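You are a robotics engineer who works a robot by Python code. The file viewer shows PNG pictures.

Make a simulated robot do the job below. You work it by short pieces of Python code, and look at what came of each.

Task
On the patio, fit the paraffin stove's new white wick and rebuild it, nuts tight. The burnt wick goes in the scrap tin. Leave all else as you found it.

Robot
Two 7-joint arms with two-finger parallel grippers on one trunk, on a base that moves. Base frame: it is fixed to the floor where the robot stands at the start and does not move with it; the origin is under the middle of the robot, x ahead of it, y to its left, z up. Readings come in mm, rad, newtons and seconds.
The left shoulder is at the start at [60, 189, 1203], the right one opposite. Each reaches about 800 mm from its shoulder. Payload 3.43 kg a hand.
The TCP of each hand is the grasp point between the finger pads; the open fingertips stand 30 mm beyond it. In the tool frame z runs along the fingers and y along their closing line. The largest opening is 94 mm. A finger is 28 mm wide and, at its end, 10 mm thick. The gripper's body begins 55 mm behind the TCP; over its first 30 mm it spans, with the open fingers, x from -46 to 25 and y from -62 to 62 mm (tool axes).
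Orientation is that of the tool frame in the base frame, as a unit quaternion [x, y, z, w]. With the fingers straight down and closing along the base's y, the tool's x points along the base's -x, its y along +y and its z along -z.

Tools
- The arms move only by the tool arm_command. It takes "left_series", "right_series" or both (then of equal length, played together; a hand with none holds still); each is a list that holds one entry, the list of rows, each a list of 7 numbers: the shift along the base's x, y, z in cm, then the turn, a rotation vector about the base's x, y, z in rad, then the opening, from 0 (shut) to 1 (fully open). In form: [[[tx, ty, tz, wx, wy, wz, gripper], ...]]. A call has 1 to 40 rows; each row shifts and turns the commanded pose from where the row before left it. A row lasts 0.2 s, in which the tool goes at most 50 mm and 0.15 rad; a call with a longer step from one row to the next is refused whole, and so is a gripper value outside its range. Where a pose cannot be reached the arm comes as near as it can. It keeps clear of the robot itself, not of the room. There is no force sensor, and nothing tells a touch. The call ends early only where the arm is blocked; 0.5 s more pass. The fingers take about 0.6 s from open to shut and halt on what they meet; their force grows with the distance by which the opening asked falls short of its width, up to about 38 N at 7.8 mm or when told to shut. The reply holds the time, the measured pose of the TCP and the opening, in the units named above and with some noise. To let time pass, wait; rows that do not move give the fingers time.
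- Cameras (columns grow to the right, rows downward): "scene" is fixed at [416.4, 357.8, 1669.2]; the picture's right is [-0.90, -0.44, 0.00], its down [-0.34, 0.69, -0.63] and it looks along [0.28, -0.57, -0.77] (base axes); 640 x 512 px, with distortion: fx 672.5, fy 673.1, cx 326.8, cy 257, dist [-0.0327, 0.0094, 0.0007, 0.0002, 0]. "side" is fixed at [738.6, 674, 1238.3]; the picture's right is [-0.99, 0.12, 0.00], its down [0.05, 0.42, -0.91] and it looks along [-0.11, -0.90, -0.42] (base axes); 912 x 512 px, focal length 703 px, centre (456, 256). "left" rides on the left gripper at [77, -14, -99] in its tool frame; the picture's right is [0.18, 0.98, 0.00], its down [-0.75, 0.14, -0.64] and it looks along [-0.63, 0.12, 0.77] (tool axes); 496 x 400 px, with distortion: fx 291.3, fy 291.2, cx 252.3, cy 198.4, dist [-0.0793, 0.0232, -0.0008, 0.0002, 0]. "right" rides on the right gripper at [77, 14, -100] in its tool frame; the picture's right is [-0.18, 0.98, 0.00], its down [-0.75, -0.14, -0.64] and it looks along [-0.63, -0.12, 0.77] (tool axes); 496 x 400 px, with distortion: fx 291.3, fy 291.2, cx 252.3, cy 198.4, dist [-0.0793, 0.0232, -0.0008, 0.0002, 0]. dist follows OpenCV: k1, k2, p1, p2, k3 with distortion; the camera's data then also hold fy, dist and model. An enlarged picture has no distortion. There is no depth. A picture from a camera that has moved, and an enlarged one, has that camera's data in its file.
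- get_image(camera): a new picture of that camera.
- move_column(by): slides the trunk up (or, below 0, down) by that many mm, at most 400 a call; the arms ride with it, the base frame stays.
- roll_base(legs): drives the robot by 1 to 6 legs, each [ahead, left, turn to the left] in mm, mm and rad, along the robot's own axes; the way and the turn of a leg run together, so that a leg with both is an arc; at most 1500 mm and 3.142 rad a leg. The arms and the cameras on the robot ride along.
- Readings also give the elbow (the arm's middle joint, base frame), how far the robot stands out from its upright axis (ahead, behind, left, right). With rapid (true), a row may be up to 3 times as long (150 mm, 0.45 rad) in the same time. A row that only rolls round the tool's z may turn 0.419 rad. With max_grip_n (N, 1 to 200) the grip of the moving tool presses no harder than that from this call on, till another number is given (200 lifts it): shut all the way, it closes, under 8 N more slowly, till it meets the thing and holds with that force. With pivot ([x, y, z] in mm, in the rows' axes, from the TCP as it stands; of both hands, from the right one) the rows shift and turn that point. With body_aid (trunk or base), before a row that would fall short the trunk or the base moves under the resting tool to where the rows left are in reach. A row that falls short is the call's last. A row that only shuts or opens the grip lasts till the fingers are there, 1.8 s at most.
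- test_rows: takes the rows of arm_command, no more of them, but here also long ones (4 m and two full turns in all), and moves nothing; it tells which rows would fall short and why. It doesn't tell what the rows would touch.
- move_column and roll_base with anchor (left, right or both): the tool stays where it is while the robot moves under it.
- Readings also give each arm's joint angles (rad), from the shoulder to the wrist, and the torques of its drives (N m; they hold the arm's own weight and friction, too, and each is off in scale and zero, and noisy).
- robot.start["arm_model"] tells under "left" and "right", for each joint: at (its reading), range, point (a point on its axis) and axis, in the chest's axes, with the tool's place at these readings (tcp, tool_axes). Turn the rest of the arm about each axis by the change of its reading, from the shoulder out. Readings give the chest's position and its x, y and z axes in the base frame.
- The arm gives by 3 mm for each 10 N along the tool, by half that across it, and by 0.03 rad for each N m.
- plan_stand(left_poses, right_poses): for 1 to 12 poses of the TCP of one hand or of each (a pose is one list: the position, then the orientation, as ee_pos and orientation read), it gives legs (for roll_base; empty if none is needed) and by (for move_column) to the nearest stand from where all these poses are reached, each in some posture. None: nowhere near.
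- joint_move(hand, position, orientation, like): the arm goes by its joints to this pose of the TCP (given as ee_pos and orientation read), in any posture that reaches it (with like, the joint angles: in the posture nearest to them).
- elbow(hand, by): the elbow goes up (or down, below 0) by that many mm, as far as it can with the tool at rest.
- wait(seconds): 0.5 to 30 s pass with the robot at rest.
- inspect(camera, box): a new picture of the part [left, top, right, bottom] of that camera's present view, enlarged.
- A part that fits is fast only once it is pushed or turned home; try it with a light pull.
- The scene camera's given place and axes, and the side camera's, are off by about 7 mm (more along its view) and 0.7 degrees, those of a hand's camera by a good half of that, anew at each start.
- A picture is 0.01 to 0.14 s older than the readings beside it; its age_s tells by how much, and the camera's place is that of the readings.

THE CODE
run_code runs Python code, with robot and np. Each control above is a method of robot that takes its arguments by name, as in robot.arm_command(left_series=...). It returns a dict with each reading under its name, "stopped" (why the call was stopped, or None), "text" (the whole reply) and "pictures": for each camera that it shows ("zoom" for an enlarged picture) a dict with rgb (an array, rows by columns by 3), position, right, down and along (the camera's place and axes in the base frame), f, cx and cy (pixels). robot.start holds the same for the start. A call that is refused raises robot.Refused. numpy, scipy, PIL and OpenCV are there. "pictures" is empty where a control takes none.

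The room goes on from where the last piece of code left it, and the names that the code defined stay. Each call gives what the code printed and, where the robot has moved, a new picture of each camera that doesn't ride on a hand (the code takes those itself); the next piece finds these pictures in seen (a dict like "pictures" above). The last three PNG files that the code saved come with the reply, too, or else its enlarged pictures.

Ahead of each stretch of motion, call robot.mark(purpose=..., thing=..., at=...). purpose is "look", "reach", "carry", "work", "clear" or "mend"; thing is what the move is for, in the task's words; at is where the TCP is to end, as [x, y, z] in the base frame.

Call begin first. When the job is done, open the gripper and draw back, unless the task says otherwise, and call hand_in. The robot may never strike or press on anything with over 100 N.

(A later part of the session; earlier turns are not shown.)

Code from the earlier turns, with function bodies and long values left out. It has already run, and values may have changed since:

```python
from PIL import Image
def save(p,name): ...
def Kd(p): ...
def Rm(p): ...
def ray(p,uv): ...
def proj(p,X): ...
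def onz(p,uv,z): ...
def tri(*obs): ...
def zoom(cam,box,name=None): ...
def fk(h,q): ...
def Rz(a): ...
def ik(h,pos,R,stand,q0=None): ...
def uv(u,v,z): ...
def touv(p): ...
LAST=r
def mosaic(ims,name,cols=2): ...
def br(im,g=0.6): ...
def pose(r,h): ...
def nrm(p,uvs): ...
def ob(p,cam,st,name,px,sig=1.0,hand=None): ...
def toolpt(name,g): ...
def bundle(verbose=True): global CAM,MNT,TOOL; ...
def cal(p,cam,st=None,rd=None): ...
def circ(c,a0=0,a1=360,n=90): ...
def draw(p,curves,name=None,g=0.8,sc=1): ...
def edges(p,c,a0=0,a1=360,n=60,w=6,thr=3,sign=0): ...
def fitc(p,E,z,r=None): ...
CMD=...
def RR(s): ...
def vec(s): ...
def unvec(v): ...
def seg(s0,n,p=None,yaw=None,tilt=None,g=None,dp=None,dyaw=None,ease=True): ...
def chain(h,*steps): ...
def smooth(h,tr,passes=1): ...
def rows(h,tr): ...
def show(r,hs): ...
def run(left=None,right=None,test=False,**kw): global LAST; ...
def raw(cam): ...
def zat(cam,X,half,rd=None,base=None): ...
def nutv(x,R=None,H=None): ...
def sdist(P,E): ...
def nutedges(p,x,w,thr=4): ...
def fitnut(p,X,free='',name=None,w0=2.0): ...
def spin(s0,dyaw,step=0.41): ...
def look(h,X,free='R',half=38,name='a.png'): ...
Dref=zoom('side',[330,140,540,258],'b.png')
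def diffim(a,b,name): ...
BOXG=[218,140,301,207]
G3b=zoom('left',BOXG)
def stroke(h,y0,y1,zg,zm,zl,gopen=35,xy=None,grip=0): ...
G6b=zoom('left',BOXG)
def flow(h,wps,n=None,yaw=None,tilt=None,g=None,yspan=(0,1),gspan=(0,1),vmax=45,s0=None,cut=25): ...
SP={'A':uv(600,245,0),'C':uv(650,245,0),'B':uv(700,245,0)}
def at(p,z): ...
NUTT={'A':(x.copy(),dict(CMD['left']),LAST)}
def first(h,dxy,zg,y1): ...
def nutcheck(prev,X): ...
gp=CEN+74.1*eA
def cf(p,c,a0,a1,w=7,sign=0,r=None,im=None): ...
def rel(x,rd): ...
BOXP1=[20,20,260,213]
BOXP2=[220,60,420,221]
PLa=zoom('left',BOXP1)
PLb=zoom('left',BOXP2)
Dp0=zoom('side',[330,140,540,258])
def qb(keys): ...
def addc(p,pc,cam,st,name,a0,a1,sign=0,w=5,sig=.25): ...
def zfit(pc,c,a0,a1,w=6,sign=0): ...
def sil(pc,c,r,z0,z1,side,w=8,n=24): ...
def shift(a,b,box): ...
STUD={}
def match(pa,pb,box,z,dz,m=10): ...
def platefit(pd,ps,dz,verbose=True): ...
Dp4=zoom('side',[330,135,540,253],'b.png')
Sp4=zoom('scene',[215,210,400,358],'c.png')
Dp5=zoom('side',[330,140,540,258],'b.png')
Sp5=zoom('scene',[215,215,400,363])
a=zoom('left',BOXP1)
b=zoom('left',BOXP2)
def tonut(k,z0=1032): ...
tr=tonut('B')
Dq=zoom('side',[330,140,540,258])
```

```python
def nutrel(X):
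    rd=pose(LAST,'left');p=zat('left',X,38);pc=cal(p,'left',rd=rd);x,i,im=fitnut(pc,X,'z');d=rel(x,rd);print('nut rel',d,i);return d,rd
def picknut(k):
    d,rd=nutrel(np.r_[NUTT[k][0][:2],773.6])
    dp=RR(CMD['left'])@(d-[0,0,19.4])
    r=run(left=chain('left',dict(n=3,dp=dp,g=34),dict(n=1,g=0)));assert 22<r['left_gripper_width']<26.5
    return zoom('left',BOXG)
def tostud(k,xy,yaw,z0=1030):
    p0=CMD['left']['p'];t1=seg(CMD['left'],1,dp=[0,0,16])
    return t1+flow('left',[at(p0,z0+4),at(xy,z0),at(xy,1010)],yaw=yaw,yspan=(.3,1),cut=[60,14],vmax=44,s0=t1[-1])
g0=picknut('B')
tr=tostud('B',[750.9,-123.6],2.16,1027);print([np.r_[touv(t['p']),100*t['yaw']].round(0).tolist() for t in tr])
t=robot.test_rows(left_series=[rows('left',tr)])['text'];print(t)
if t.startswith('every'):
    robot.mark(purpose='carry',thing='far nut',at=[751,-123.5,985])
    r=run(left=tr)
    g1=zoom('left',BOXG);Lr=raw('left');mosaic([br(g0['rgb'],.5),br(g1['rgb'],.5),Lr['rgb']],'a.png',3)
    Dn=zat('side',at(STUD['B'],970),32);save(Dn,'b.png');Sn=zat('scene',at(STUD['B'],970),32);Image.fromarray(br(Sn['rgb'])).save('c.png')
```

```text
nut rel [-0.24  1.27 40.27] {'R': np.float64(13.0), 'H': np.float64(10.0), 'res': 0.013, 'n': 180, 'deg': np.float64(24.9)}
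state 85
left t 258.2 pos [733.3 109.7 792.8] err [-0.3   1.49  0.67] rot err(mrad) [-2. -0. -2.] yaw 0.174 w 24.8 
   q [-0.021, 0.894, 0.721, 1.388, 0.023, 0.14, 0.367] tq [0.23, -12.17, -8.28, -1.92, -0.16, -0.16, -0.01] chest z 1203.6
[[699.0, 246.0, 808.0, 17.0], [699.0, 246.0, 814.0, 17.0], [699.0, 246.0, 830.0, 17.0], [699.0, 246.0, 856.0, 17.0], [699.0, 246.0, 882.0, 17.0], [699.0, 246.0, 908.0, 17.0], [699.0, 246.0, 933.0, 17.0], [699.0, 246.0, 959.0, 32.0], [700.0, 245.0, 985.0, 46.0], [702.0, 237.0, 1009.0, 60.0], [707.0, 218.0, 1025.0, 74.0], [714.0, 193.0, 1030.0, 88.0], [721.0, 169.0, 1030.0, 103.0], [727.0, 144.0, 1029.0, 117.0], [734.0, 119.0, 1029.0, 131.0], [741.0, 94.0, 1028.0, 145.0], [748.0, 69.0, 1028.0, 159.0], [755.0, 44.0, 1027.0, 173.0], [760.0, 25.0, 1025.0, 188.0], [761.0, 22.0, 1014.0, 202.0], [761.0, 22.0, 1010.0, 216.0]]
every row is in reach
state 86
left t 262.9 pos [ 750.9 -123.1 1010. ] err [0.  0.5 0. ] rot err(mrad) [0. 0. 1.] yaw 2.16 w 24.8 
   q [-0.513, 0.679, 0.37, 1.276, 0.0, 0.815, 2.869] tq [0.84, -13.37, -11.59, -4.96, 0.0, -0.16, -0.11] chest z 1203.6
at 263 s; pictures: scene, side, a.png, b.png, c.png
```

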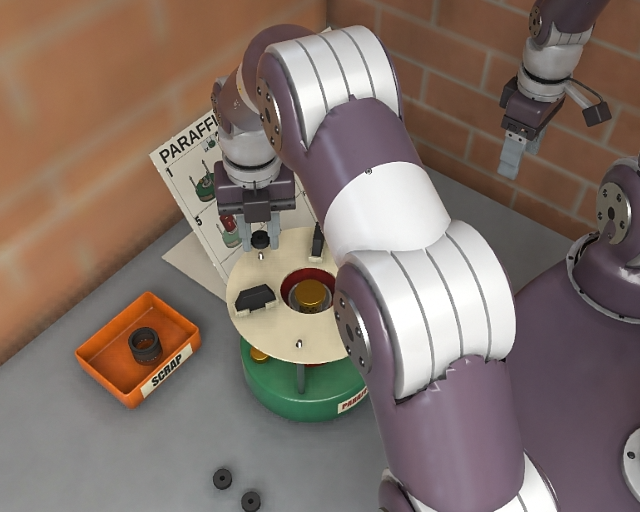

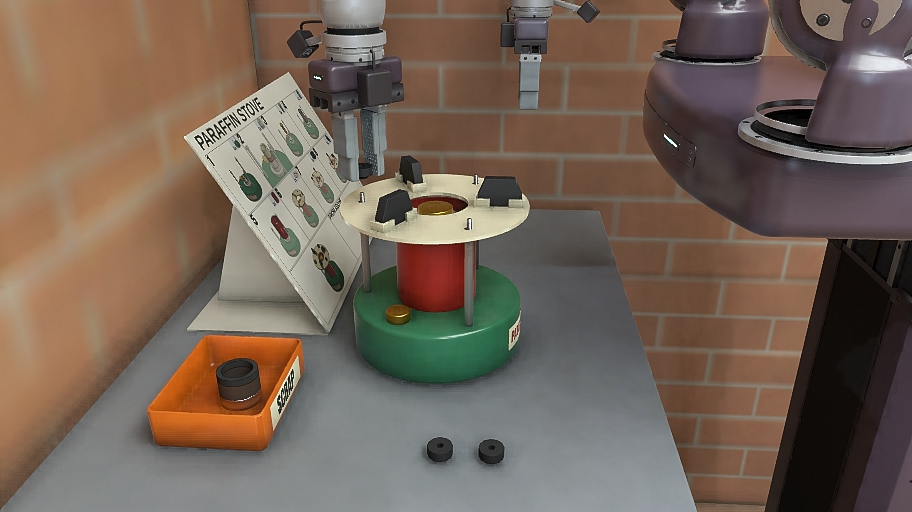

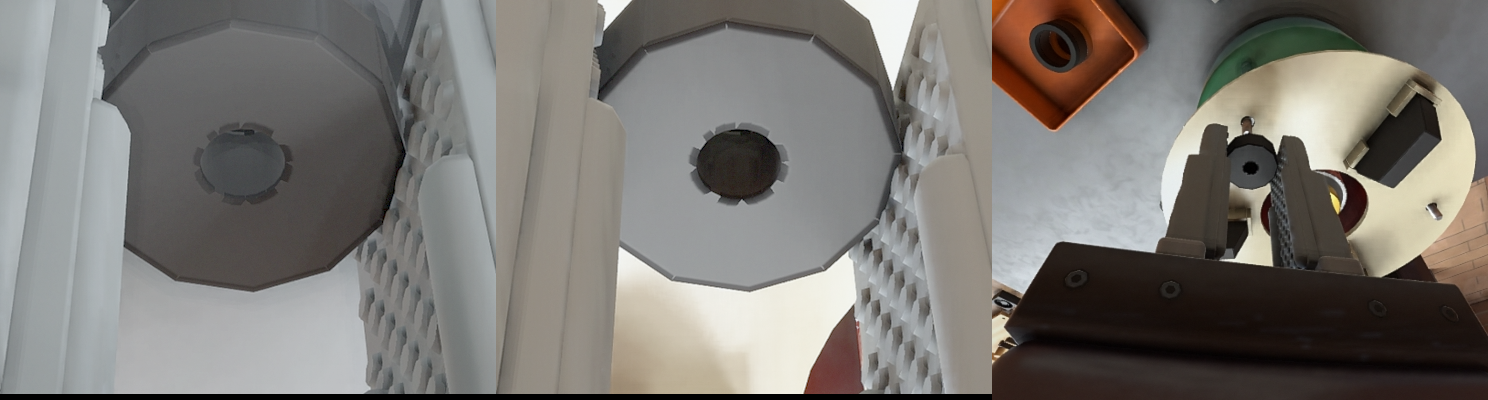

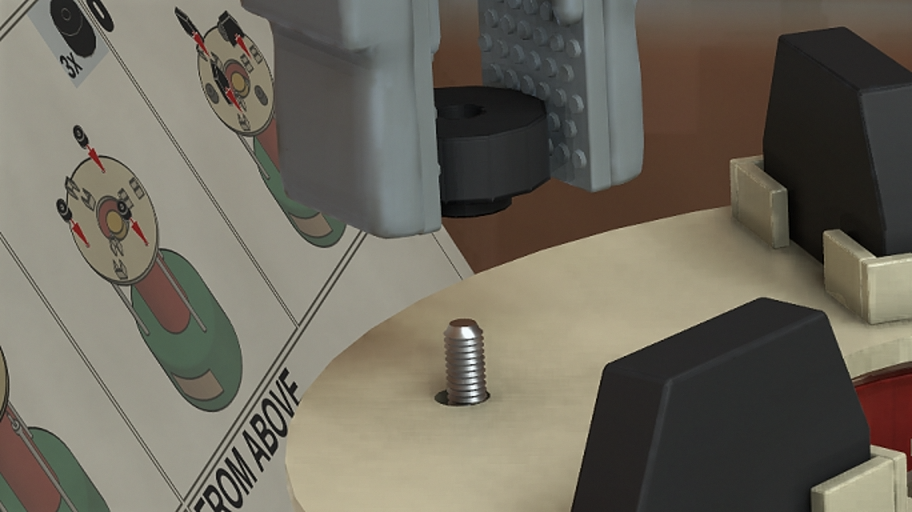

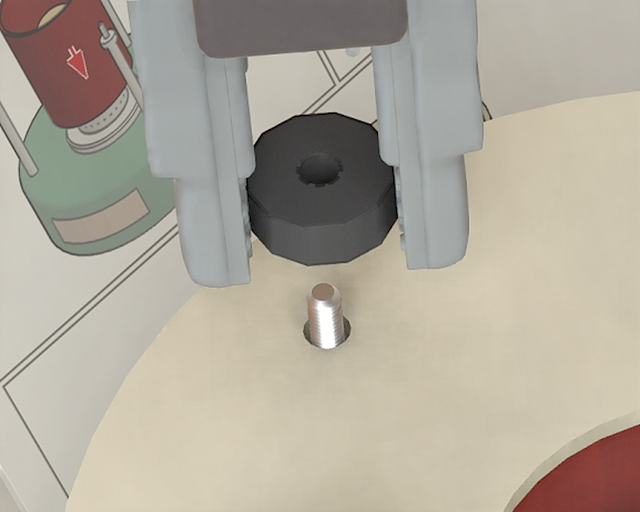

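```python
def off(nS,nD,sS,sD):
    ps=cal(Sn,'scene');pd=cal(Dn,'side');n,e1=tri((ps,nS),(pd,nD));s,e2=tri((ps,sS),(pd,sD));print('nut',n,e1,'stud',s,e2,'stud-nut',s-n);return n,s
n,s=off((319.5,168),(458,109),(323,291.5),(462.5,323))
```

```text
nut [ 750.33 -123.95  992.46] [0.1, 0.1] stud [ 751.7  -123.48  959.78] [0.0, 0.0] stud-nut [  1.37   0.47 -32.69]
at 263 s; pictures: none, as the robot has not moved
```

```python
robot.mark(purpose='work',thing='far nut: screw it on tight',at=list(CMD['left']['p']+[1,.3,-30]))
tr=chain('left',dict(n=2,dp=[1.1,.3,-14],ease=False),dict(n=5,dp=[0,0,-13],ease=False))
r=run(left=tr)
BXD={k:None for k in 'ABC'};BXS={}
def views(k,prev=None):
    global Dn,Sn
    g=zoom('left',BOXG);Dn=zat('side',at(STUD[k],960),32);Sn=zat('scene',at(STUD[k],960),32)
    mosaic([br(q['rgb'],.5) for q in ([prev,g] if prev else [g])],'a.png');Image.fromarray(br(Dn['rgb'])).save('b.png');Image.fromarray(br(Sn['rgb'])).save('c.png');return g
Gp=views('B',G6b)
```

```text
state 87
left t 264.4 pos [ 751.4 -123.   984.1] err [-0.6  0.3  1.1] rot err(mrad) [ 1.  2. -1.] yaw 2.16 w 24.9 
   q [-0.51, 0.73, 0.387, 1.258, 0.0, 0.768, 2.864] tq [0.58, -13.76, -10.98, -5.08, -0.17, -0.6, 0.04] chest z 1203.6
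at 264 s; pictures: scene, side, a.png, b.png, c.png
```

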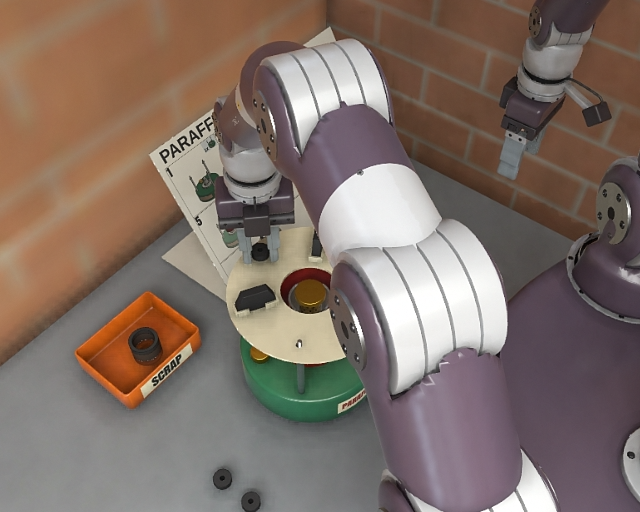

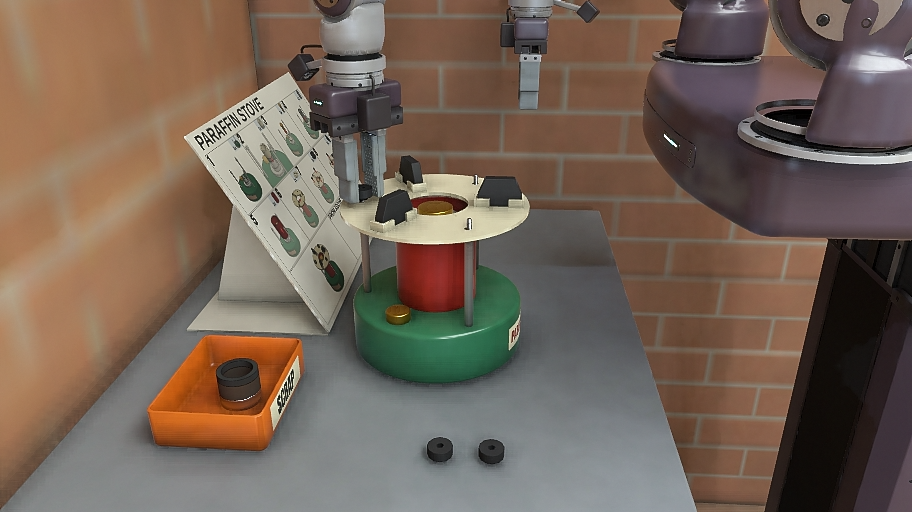

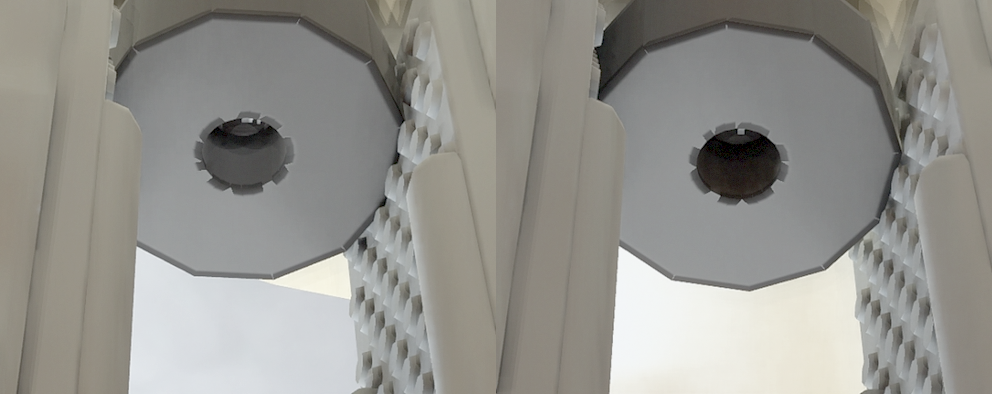

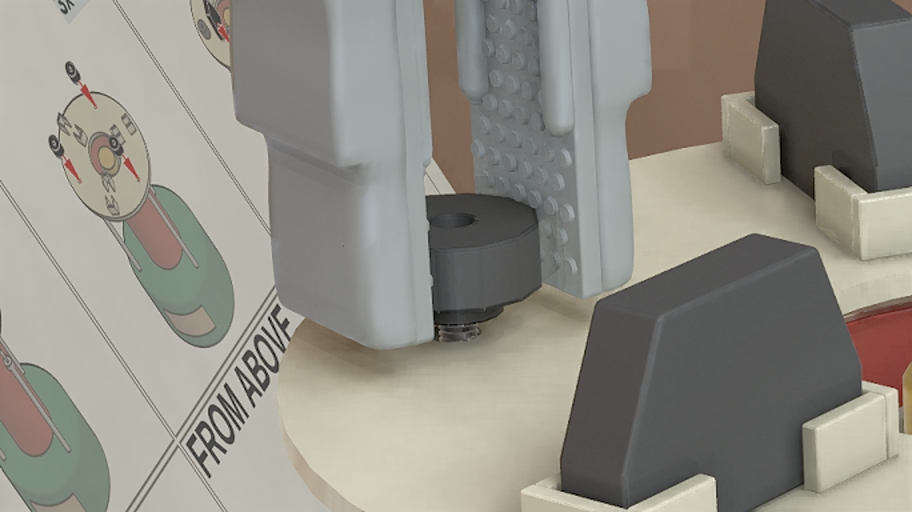

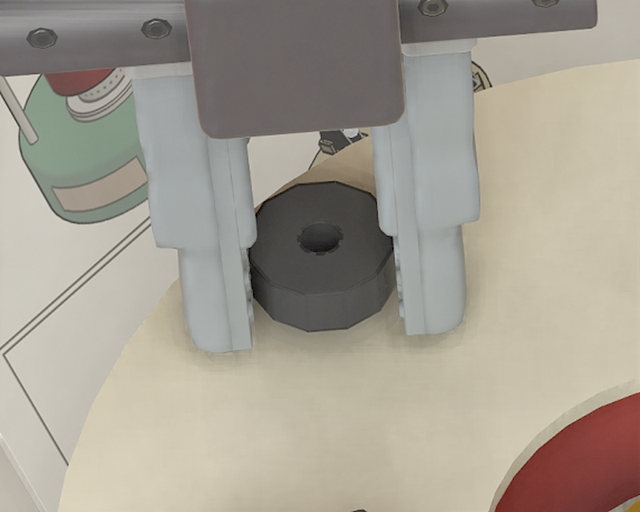

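```python
n,e=tri((cal(Sn,'scene'),(321,238)),(cal(Dn,'side'),(453,219)));print('nut top',n,e)
tr=seg(CMD['left'],2,dp=[0,0,-1.4],dyaw=-.25,ease=False);tr+=spin(tr[-1],-3.5-tr[-1]['yaw'],.415);tr+=seg(tr[-1],1,yaw=-3.6,dp=[0,0,-.4])
r=run(left=tr)
Gp=views('B',Gp)
```

```text
nut top [ 751.49 -123.15  966.08] [0.1, 0.1]
state 88
left t 268.2 pos [ 751.5 -122.8  983. ] err [-0.5  0.5  1.8] rot err(mrad) [ 2.  1. -1.] yaw -3.6 w 24.8 
   q [-0.51, 0.728, 0.4, 1.246, 0.0, 0.77, -2.897] tq [0.56, -11.32, -9.28, -3.75, -0.16, -0.12, -0.12] chest z 1202.9
at 268 s; pictures: scene, side, a.png, b.png, c.png
```

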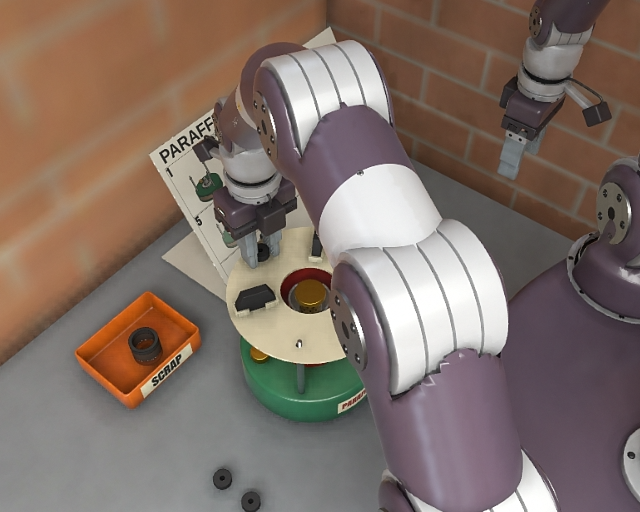

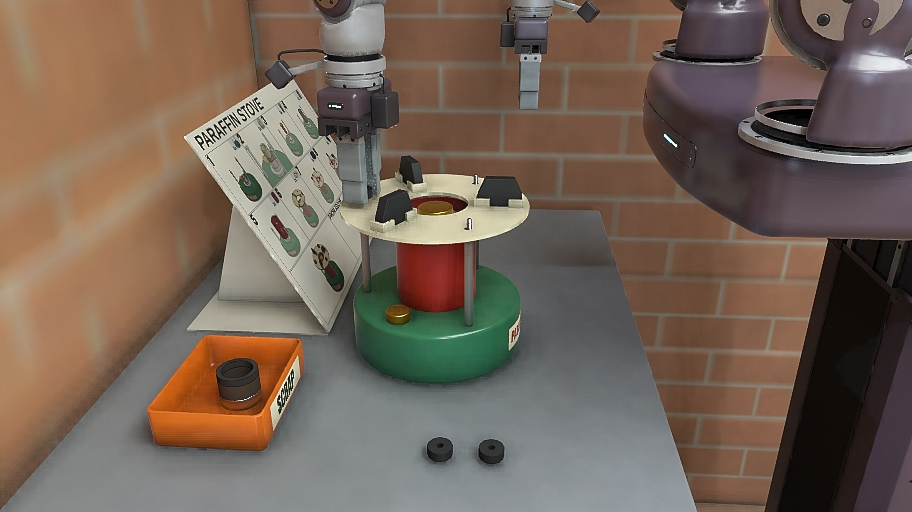

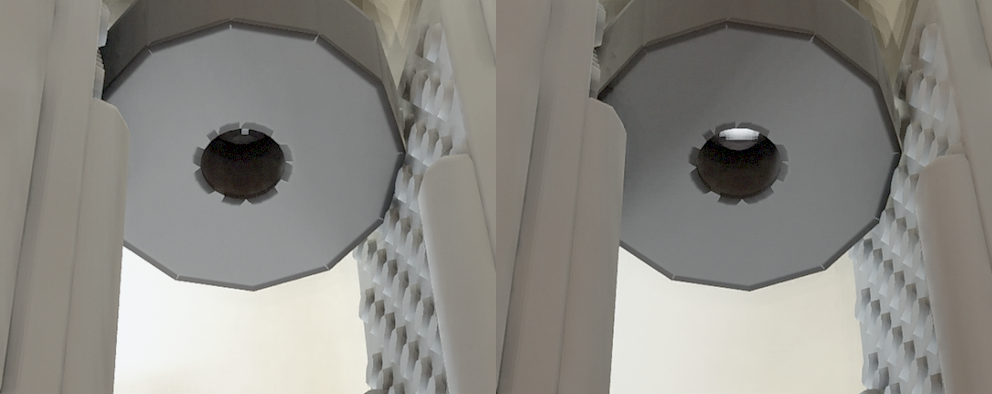

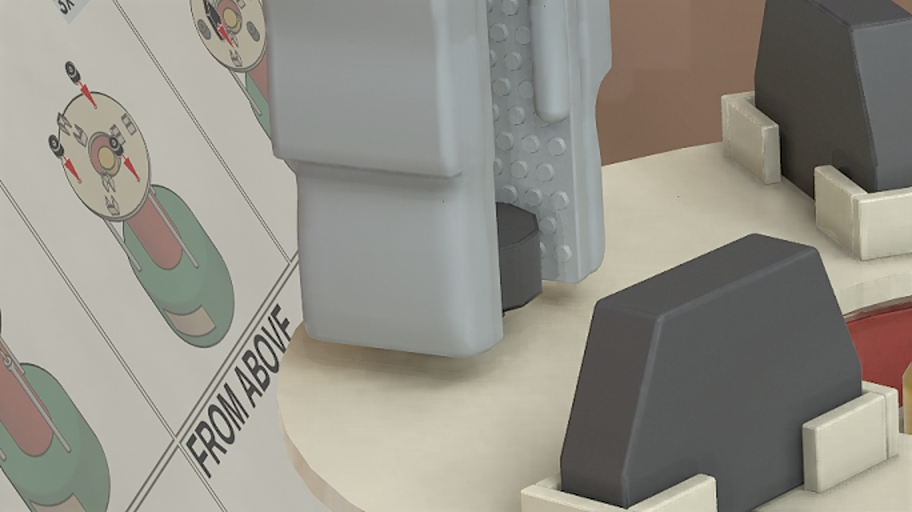

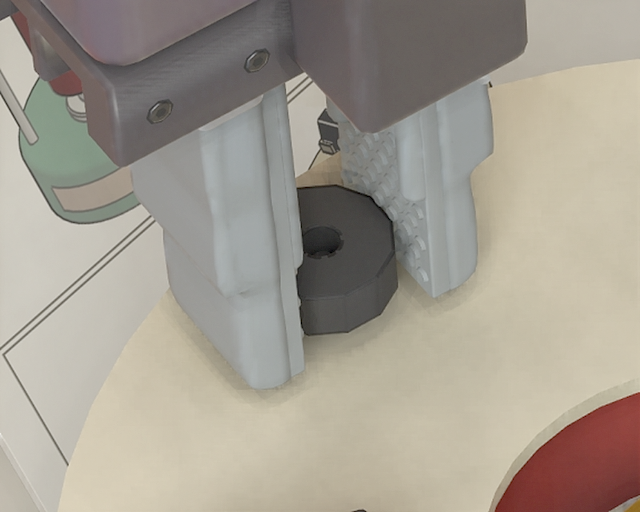

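```python
z=982.6
for k in range(2):
    r=run(left=stroke('left',2.16,-3.6,z,z-.6,z-1.1));z-=.92
    if r['stopped']: break
Gp=views('B',G3b)
d=zoom('side',[330,140,540,258]);print('stove shift px',shift(Dq,d,[760,150,870,300]))
```

```text
state 89
left t 276.1 pos [ 752.9 -123.5  981.6] err [ 0.9 -0.2  0.1] rot err(mrad) [ 0.  2. -1.] yaw -3.6 w 23.5 
   q [-0.51, 0.721, 0.414, 1.239, 0.002, 0.768, -2.899] tq [0.8, -14.38, -10.81, -4.83, -0.32, -0.35, -0.05] chest z 1202.8
state 90
left t 283.9 pos [ 752.9 -122.2  982.1] err [0.9  1.1  1.52] rot err(mrad) [1. 4. 4.] yaw -3.6 w 23.1 
   q [-0.51, 0.723, 0.421, 1.23, 0.002, 0.773, -2.892] tq [0.78, -14.61, -10.92, -4.08, -0.09, -0.31, -0.04] chest z 1202.8
stove shift px (array([-0.33,  0.05]), 0.983)
at 284 s; pictures: scene, side, a.png, b.png, c.png
```

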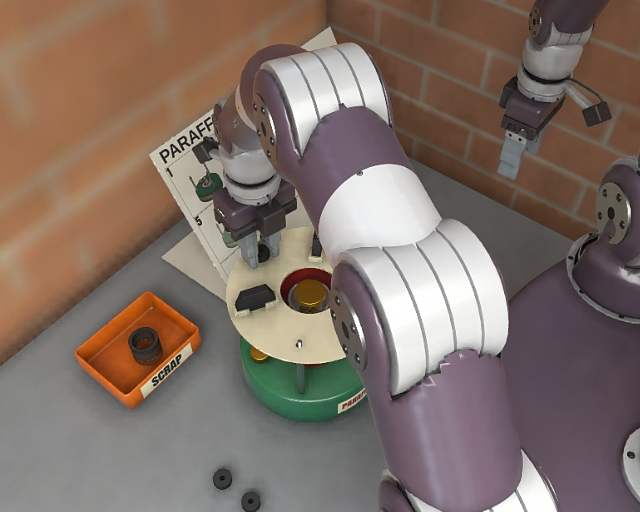

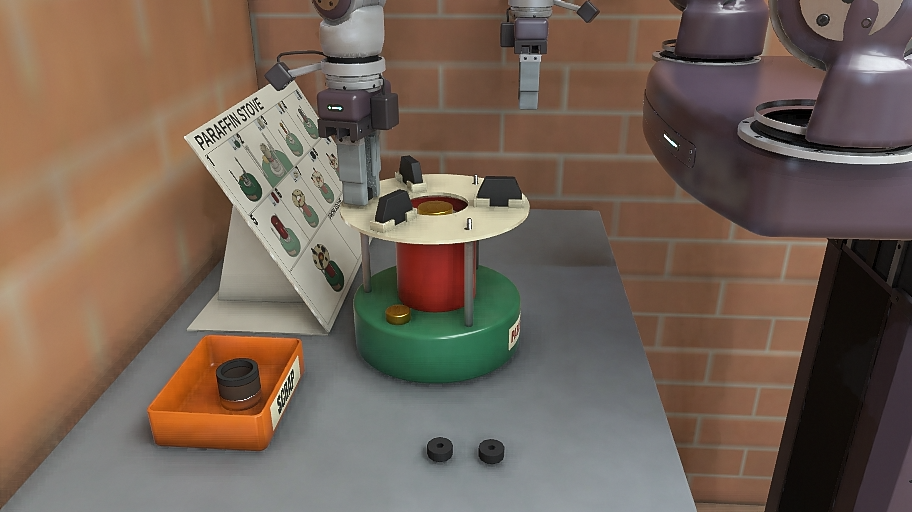

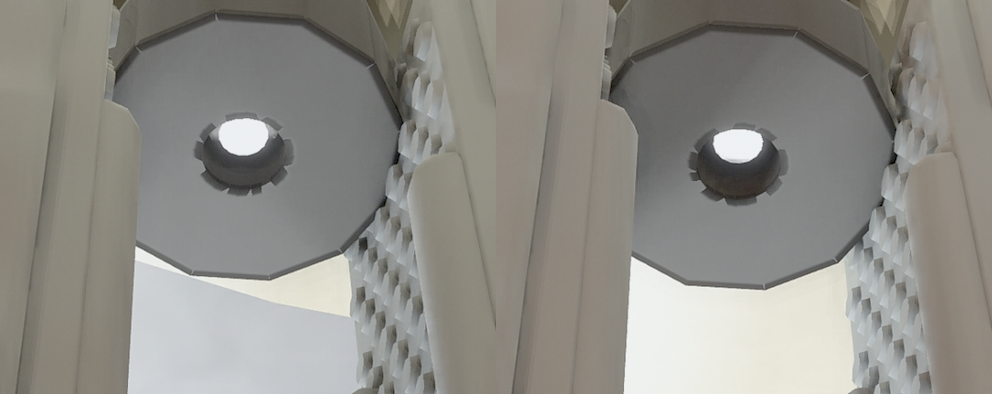

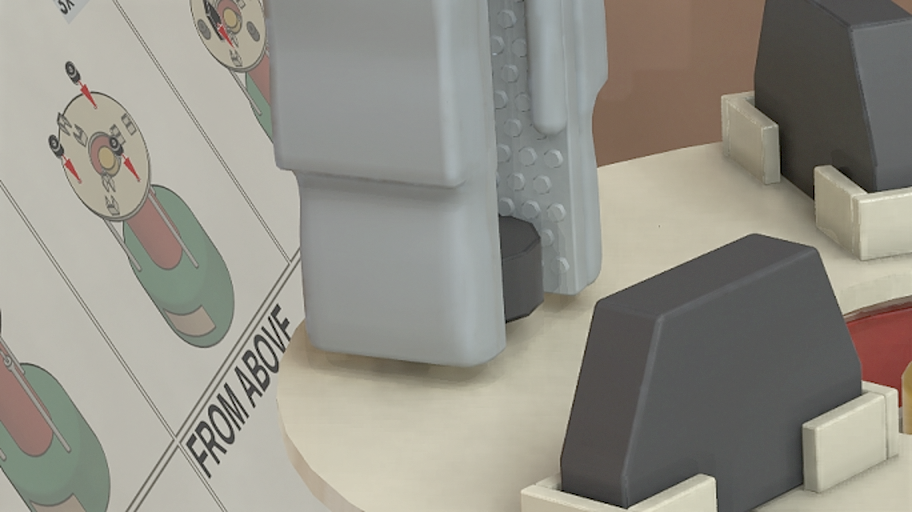

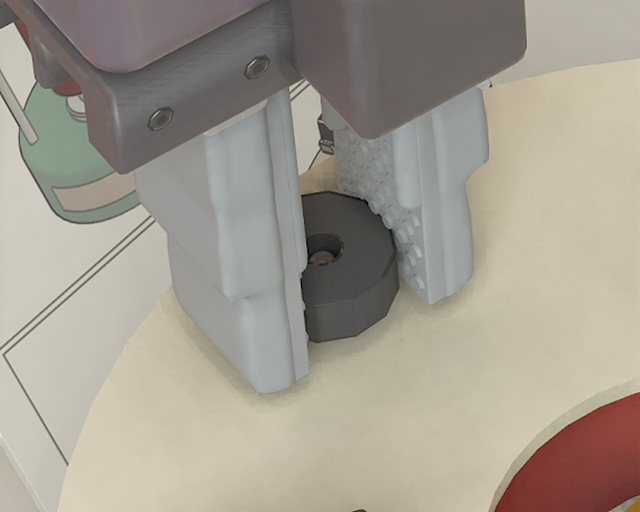

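```python
r=run(left=stroke('left',2.16,-3.6,z,z-.6,z-1.1));z-=.92
r=run(left=stroke('left',2.16,.76,z,z-.3,z-.5))
Gp=views('B',Gp)
d=zoom('side',[330,140,540,258]);print('stove shift px',shift(Dq,d,[760,150,870,300]))
```

```text
state 91
left t 291.8 pos [ 751.2 -122.6  980.3] err [-0.8   0.7   0.64] rot err(mrad) [-1.  2.  4.] yaw -3.6 w 24.8 
   q [-0.51, 0.717, 0.428, 1.23, 0.002, 0.764, -2.892] tq [0.4, -12.94, -10.05, -4.14, -0.11, -0.24, -0.05] chest z 1202.9
state 92
left t 297.4 pos [ 751.7 -123.3  980.1] err [-0.3   0.    0.76] rot err(mrad) [-1.  4.  7.] yaw 0.76 w 24.4 
   q [-0.508, 0.721, 0.428, 1.223, 0.003, 0.77, 1.466] tq [0.61, -14.1, -10.87, -4.68, -0.21, -0.14, -0.04] chest z 1202.8
stove shift px (array([-0.74, -0.06]), 0.983)
at 297 s; pictures: scene, side, a.png, b.png, c.png
```

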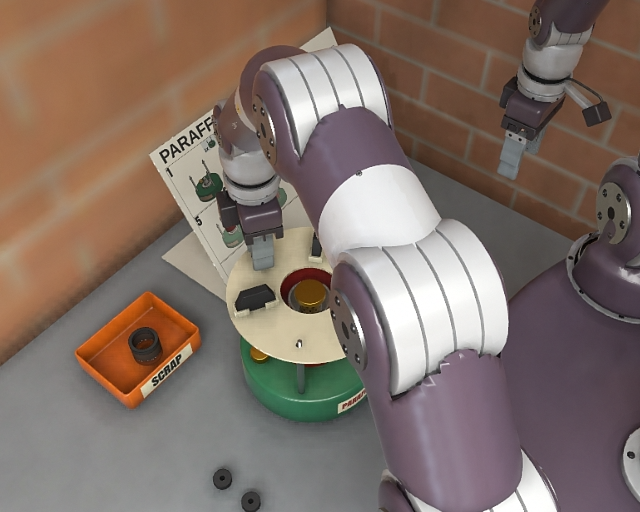

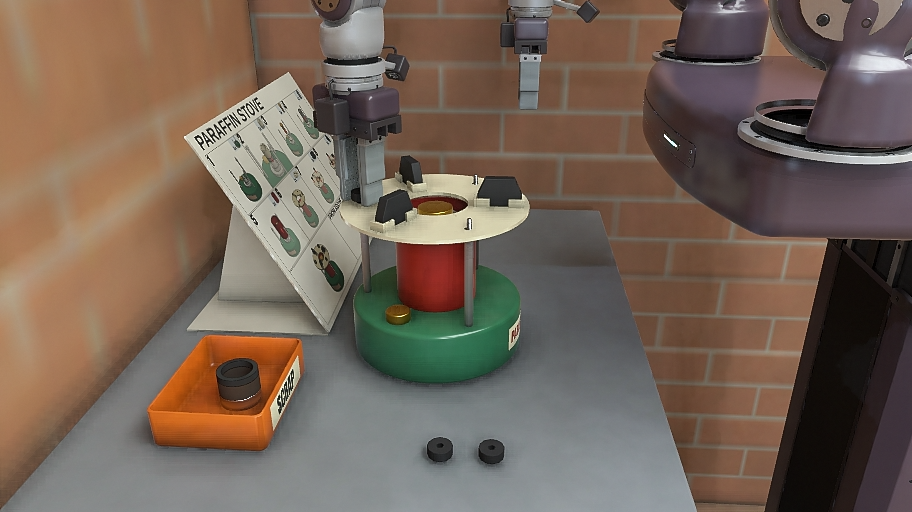

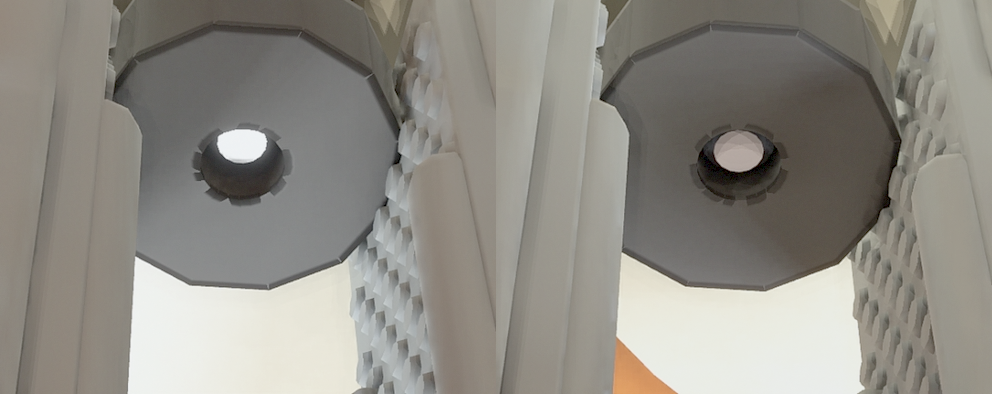

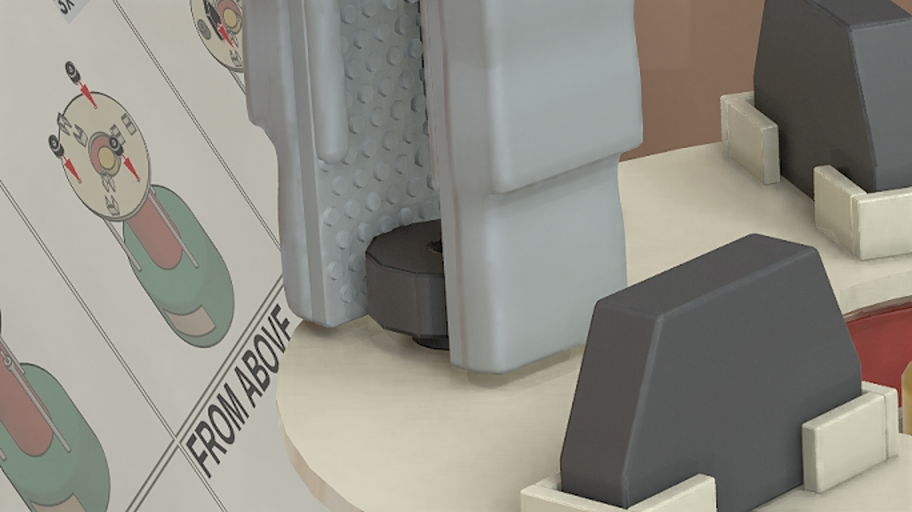

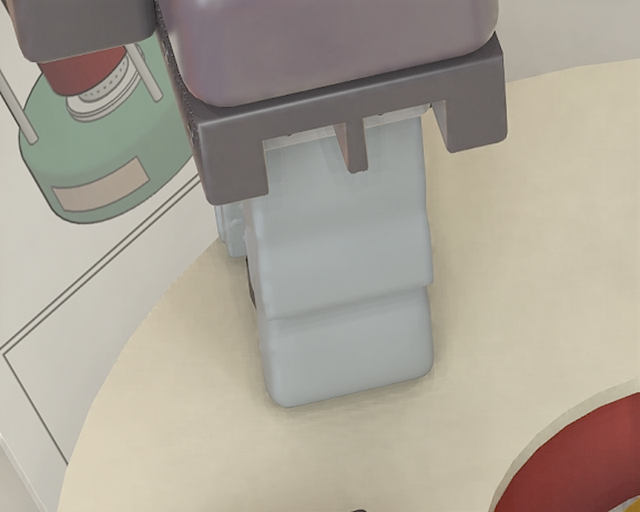

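```python
Dq=zoom('side',[330,140,540,258]);Tq=zoom('side',[330,255,560,385])
def moved():
    d=zoom('side',[330,140,540,258]);t=zoom('side',[330,255,560,385])
    a=shift(Dq,d,[760,170,870,300]);b=shift(Tq,t,[215,185,335,285]);print('   plate px',a,'tank px',b);return max(np.abs(a[0]).max(),np.abs(b[0]).max())
def tighten(k,steps,lim=.3):
    for s in steps:
        r=run(left=chain('left',dict(n=max(2,int(np.ceil(abs(s)/.1))),dyaw=-s,ease=False)));m=moved()
        if abs(r['left_joint torques'][6])>lim or m>4 or r['stopped']: break
tighten('B',[.45,.2])
Gp=views('B',Gp)
```

```text
state 93
left t 298.6 pos [ 751.7 -123.4  980. ] err [-0.3  -0.1   0.66] rot err(mrad) [3. 5. 7.] yaw 0.31 w 24.4 
   q [-0.51, 0.723, 0.428, 1.223, 0.002, 0.771, 1.023] tq [-1.53, -14.69, -10.15, -3.86, 0.2, -0.04, -0.14] chest z 1202.8
   plate px (array([0.01, 0.01]), 0.999) tank px (array([ 0., -0.]), 0.999)
state 94
left t 299.4 pos [ 751.7 -123.4  980. ] err [-0.3  -0.1   0.66] rot err(mrad) [4. 4. 6.] yaw 0.11 w 24.4 
   q [-0.51, 0.723, 0.428, 1.222, 0.0, 0.773, 0.819] tq [0.64, -13.34, -11.15, -4.87, -0.26, -0.13, -0.14] chest z 1202.8
   plate px (array([ 0., -0.]), 1.0) tank px (array([ 0., -0.]), 0.999)
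at 299 s; pictures: scene, side, a.png, b.png, c.png
```

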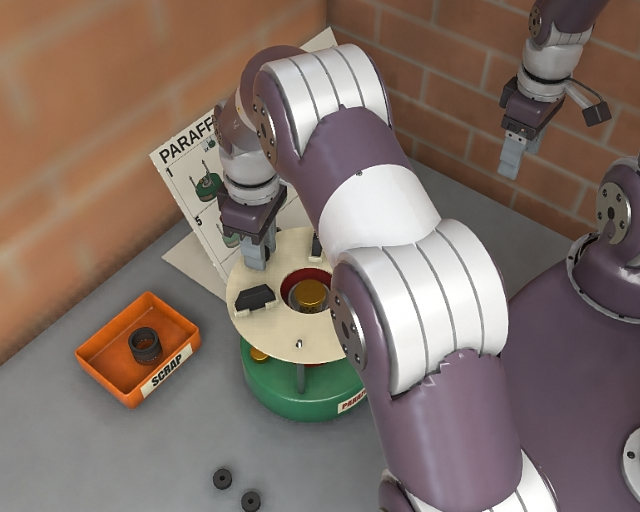

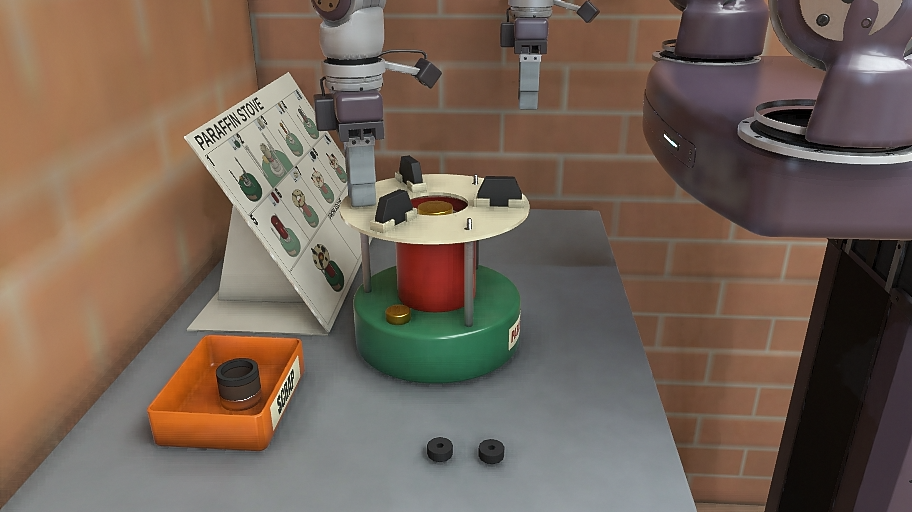

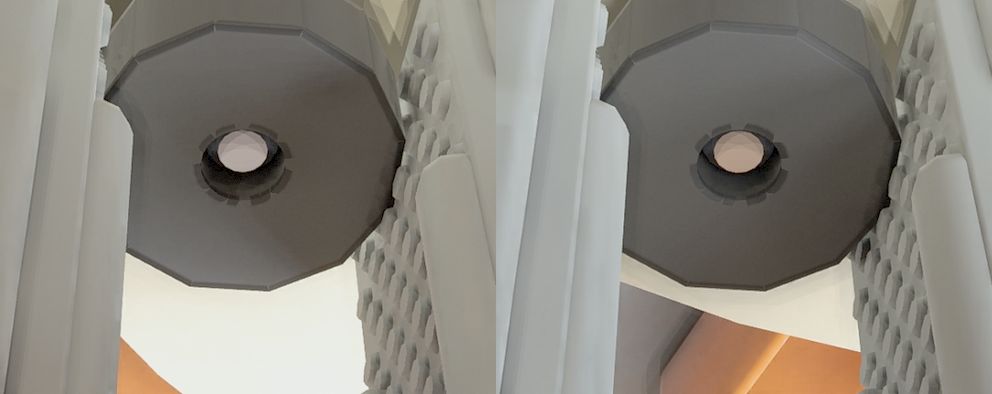

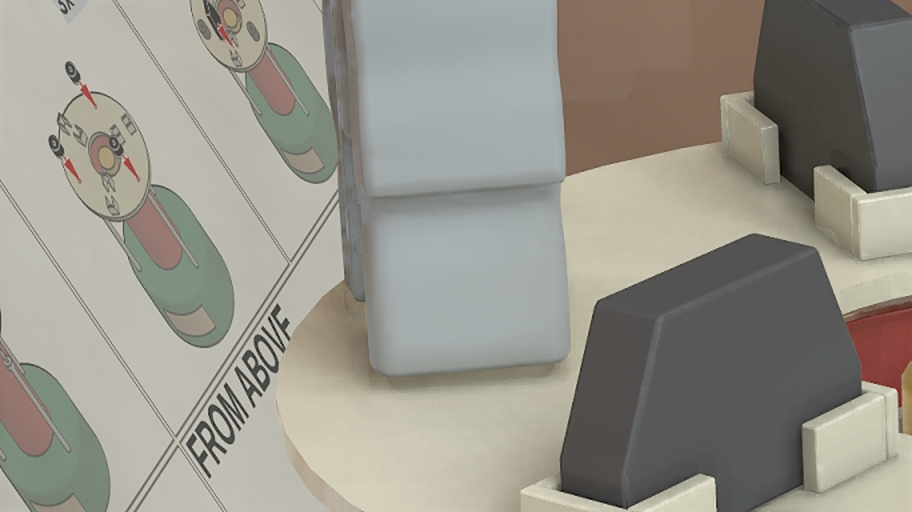

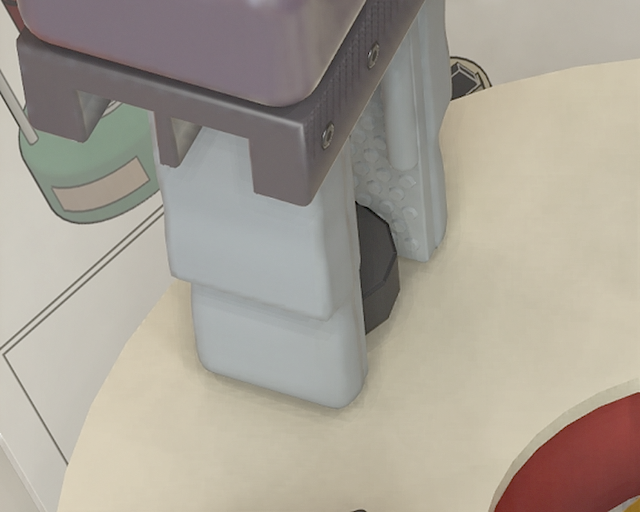

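```python
tighten('B',[.2,.2,.2],lim=.25)
Gp=views('B',Gp)
```

```text
state 95
left t 300.1 pos [ 751.7 -123.5  980. ] err [-0.3  -0.2   0.66] rot err(mrad) [6. 4. 8.] yaw -0.09 w 24.4 
   q [-0.51, 0.723, 0.428, 1.222, 0.0, 0.773, 0.625] tq [0.58, -13.91, -10.96, -4.41, -0.3, -0.17, -0.17] chest z 1202.8
   plate px (array([-0., -0.]), 0.999) tank px (array([-0., -0.]), 0.999)
state 96
left t 300.8 pos [ 751.7 -123.5  979.9] err [-0.3  -0.2   0.56] rot err(mrad) [4. 1. 7.] yaw -0.29 w 24.4 
   q [-0.51, 0.723, 0.428, 1.222, -0.002, 0.771, 0.426] tq [0.81, -13.91, -10.9, -4.82, -0.22, 0.07, -0.32] chest z 1202.8
   plate px (array([-0.  , -0.02]), 0.998) tank px (array([-0., -0.]), 0.999)
at 301 s; pictures: scene, side, a.png, b.png, c.png
```

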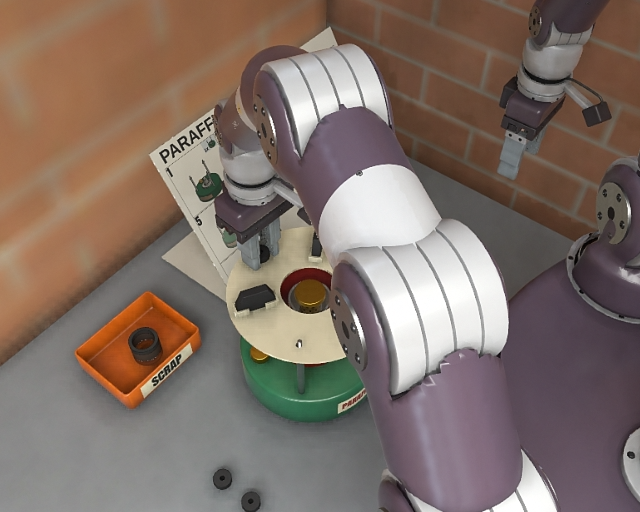

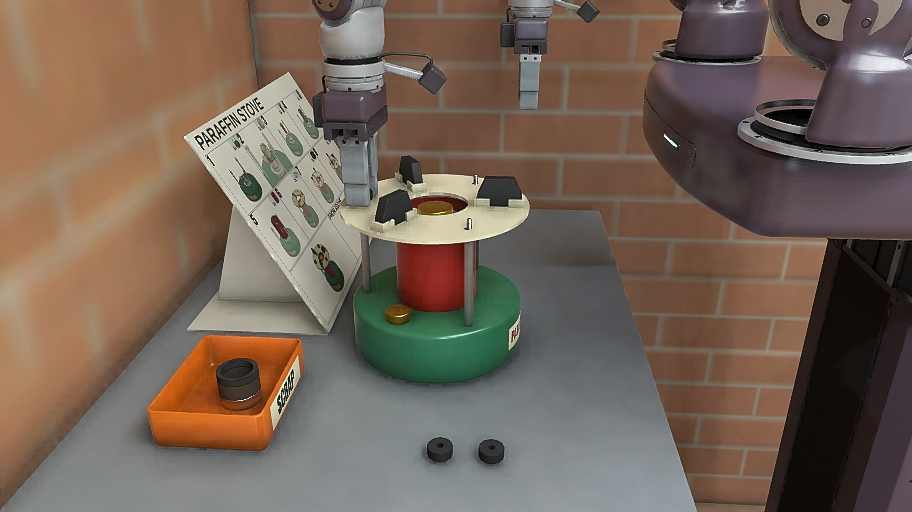

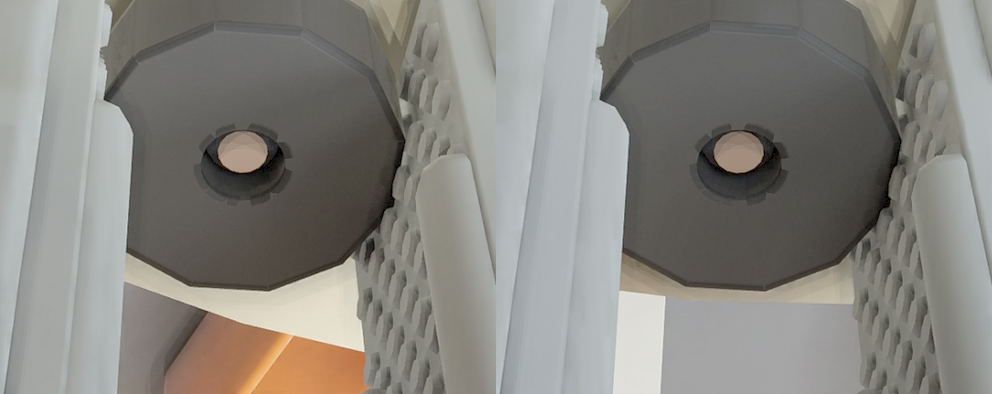

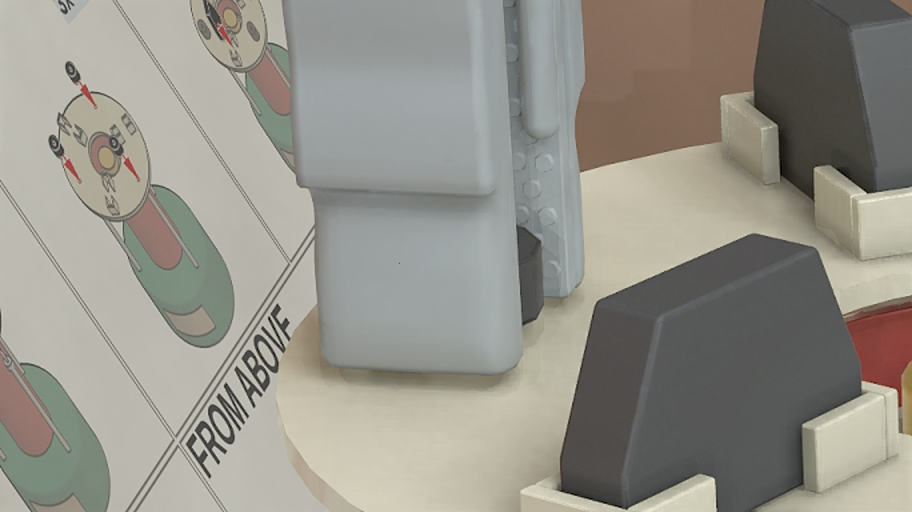

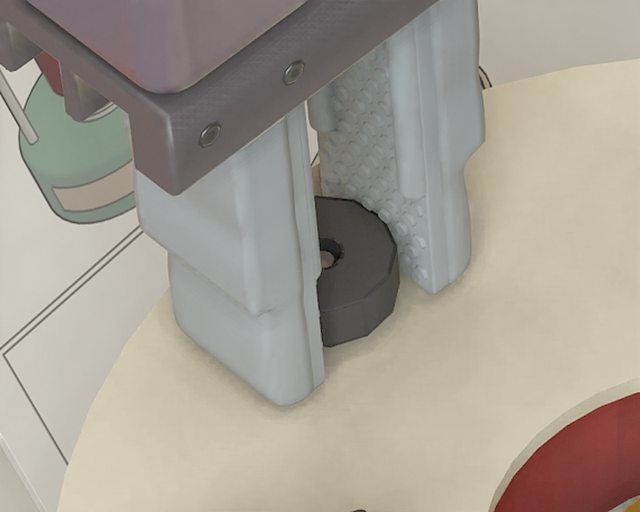

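```python
tighten('B',[.1,.1,.1],lim=.55)
Gp=views('B',Gp)
```

```text
state 97
left t 301.4 pos [ 751.6 -123.6  979.9] err [-0.4  -0.3   0.56] rot err(mrad) [ 4.  1. 18.] yaw -0.39 w 24.4 
   q [-0.51, 0.723, 0.428, 1.222, -0.002, 0.773, 0.333] tq [0.88, -13.99, -10.82, -4.56, -0.64, -0.29, -0.32] chest z 1202.8
   plate px (array([-0.  , -0.01]), 0.998) tank px (array([-0., -0.]), 0.999)
state 98
left t 302.1 pos [ 751.6 -123.5  979.9] err [-0.4  -0.2   0.56] rot err(mrad) [ 2.  1. 11.] yaw -0.49 w 24.4 
   q [-0.511, 0.719, 0.429, 1.225, -0.002, 0.768, 0.23] tq [-0.78, -14.02, -9.9, -4.37, 0.19, 0.12, -0.37] chest z 1203.1
   plate px (array([-0.  , -0.01]), 0.998) tank px (array([-0., -0.]), 0.999)
state 99
left t 302.8 pos [ 751.6 -123.5  979.9] err [-0.4  -0.2   0.56] rot err(mrad) [ 2.  1. 14.] yaw -0.59 w 24.4 
   q [-0.51, 0.721, 0.429, 1.223, -0.002, 0.768, 0.131] tq [0.38, -13.56, -11.16, -4.94, -0.23, -0.03, -0.49] chest z 1203.1
   plate px (array([-0.  , -0.01]), 0.998) tank px (array([-0., -0.]), 0.999)
at 303 s; pictures: scene, side, a.png, b.png, c.png
```

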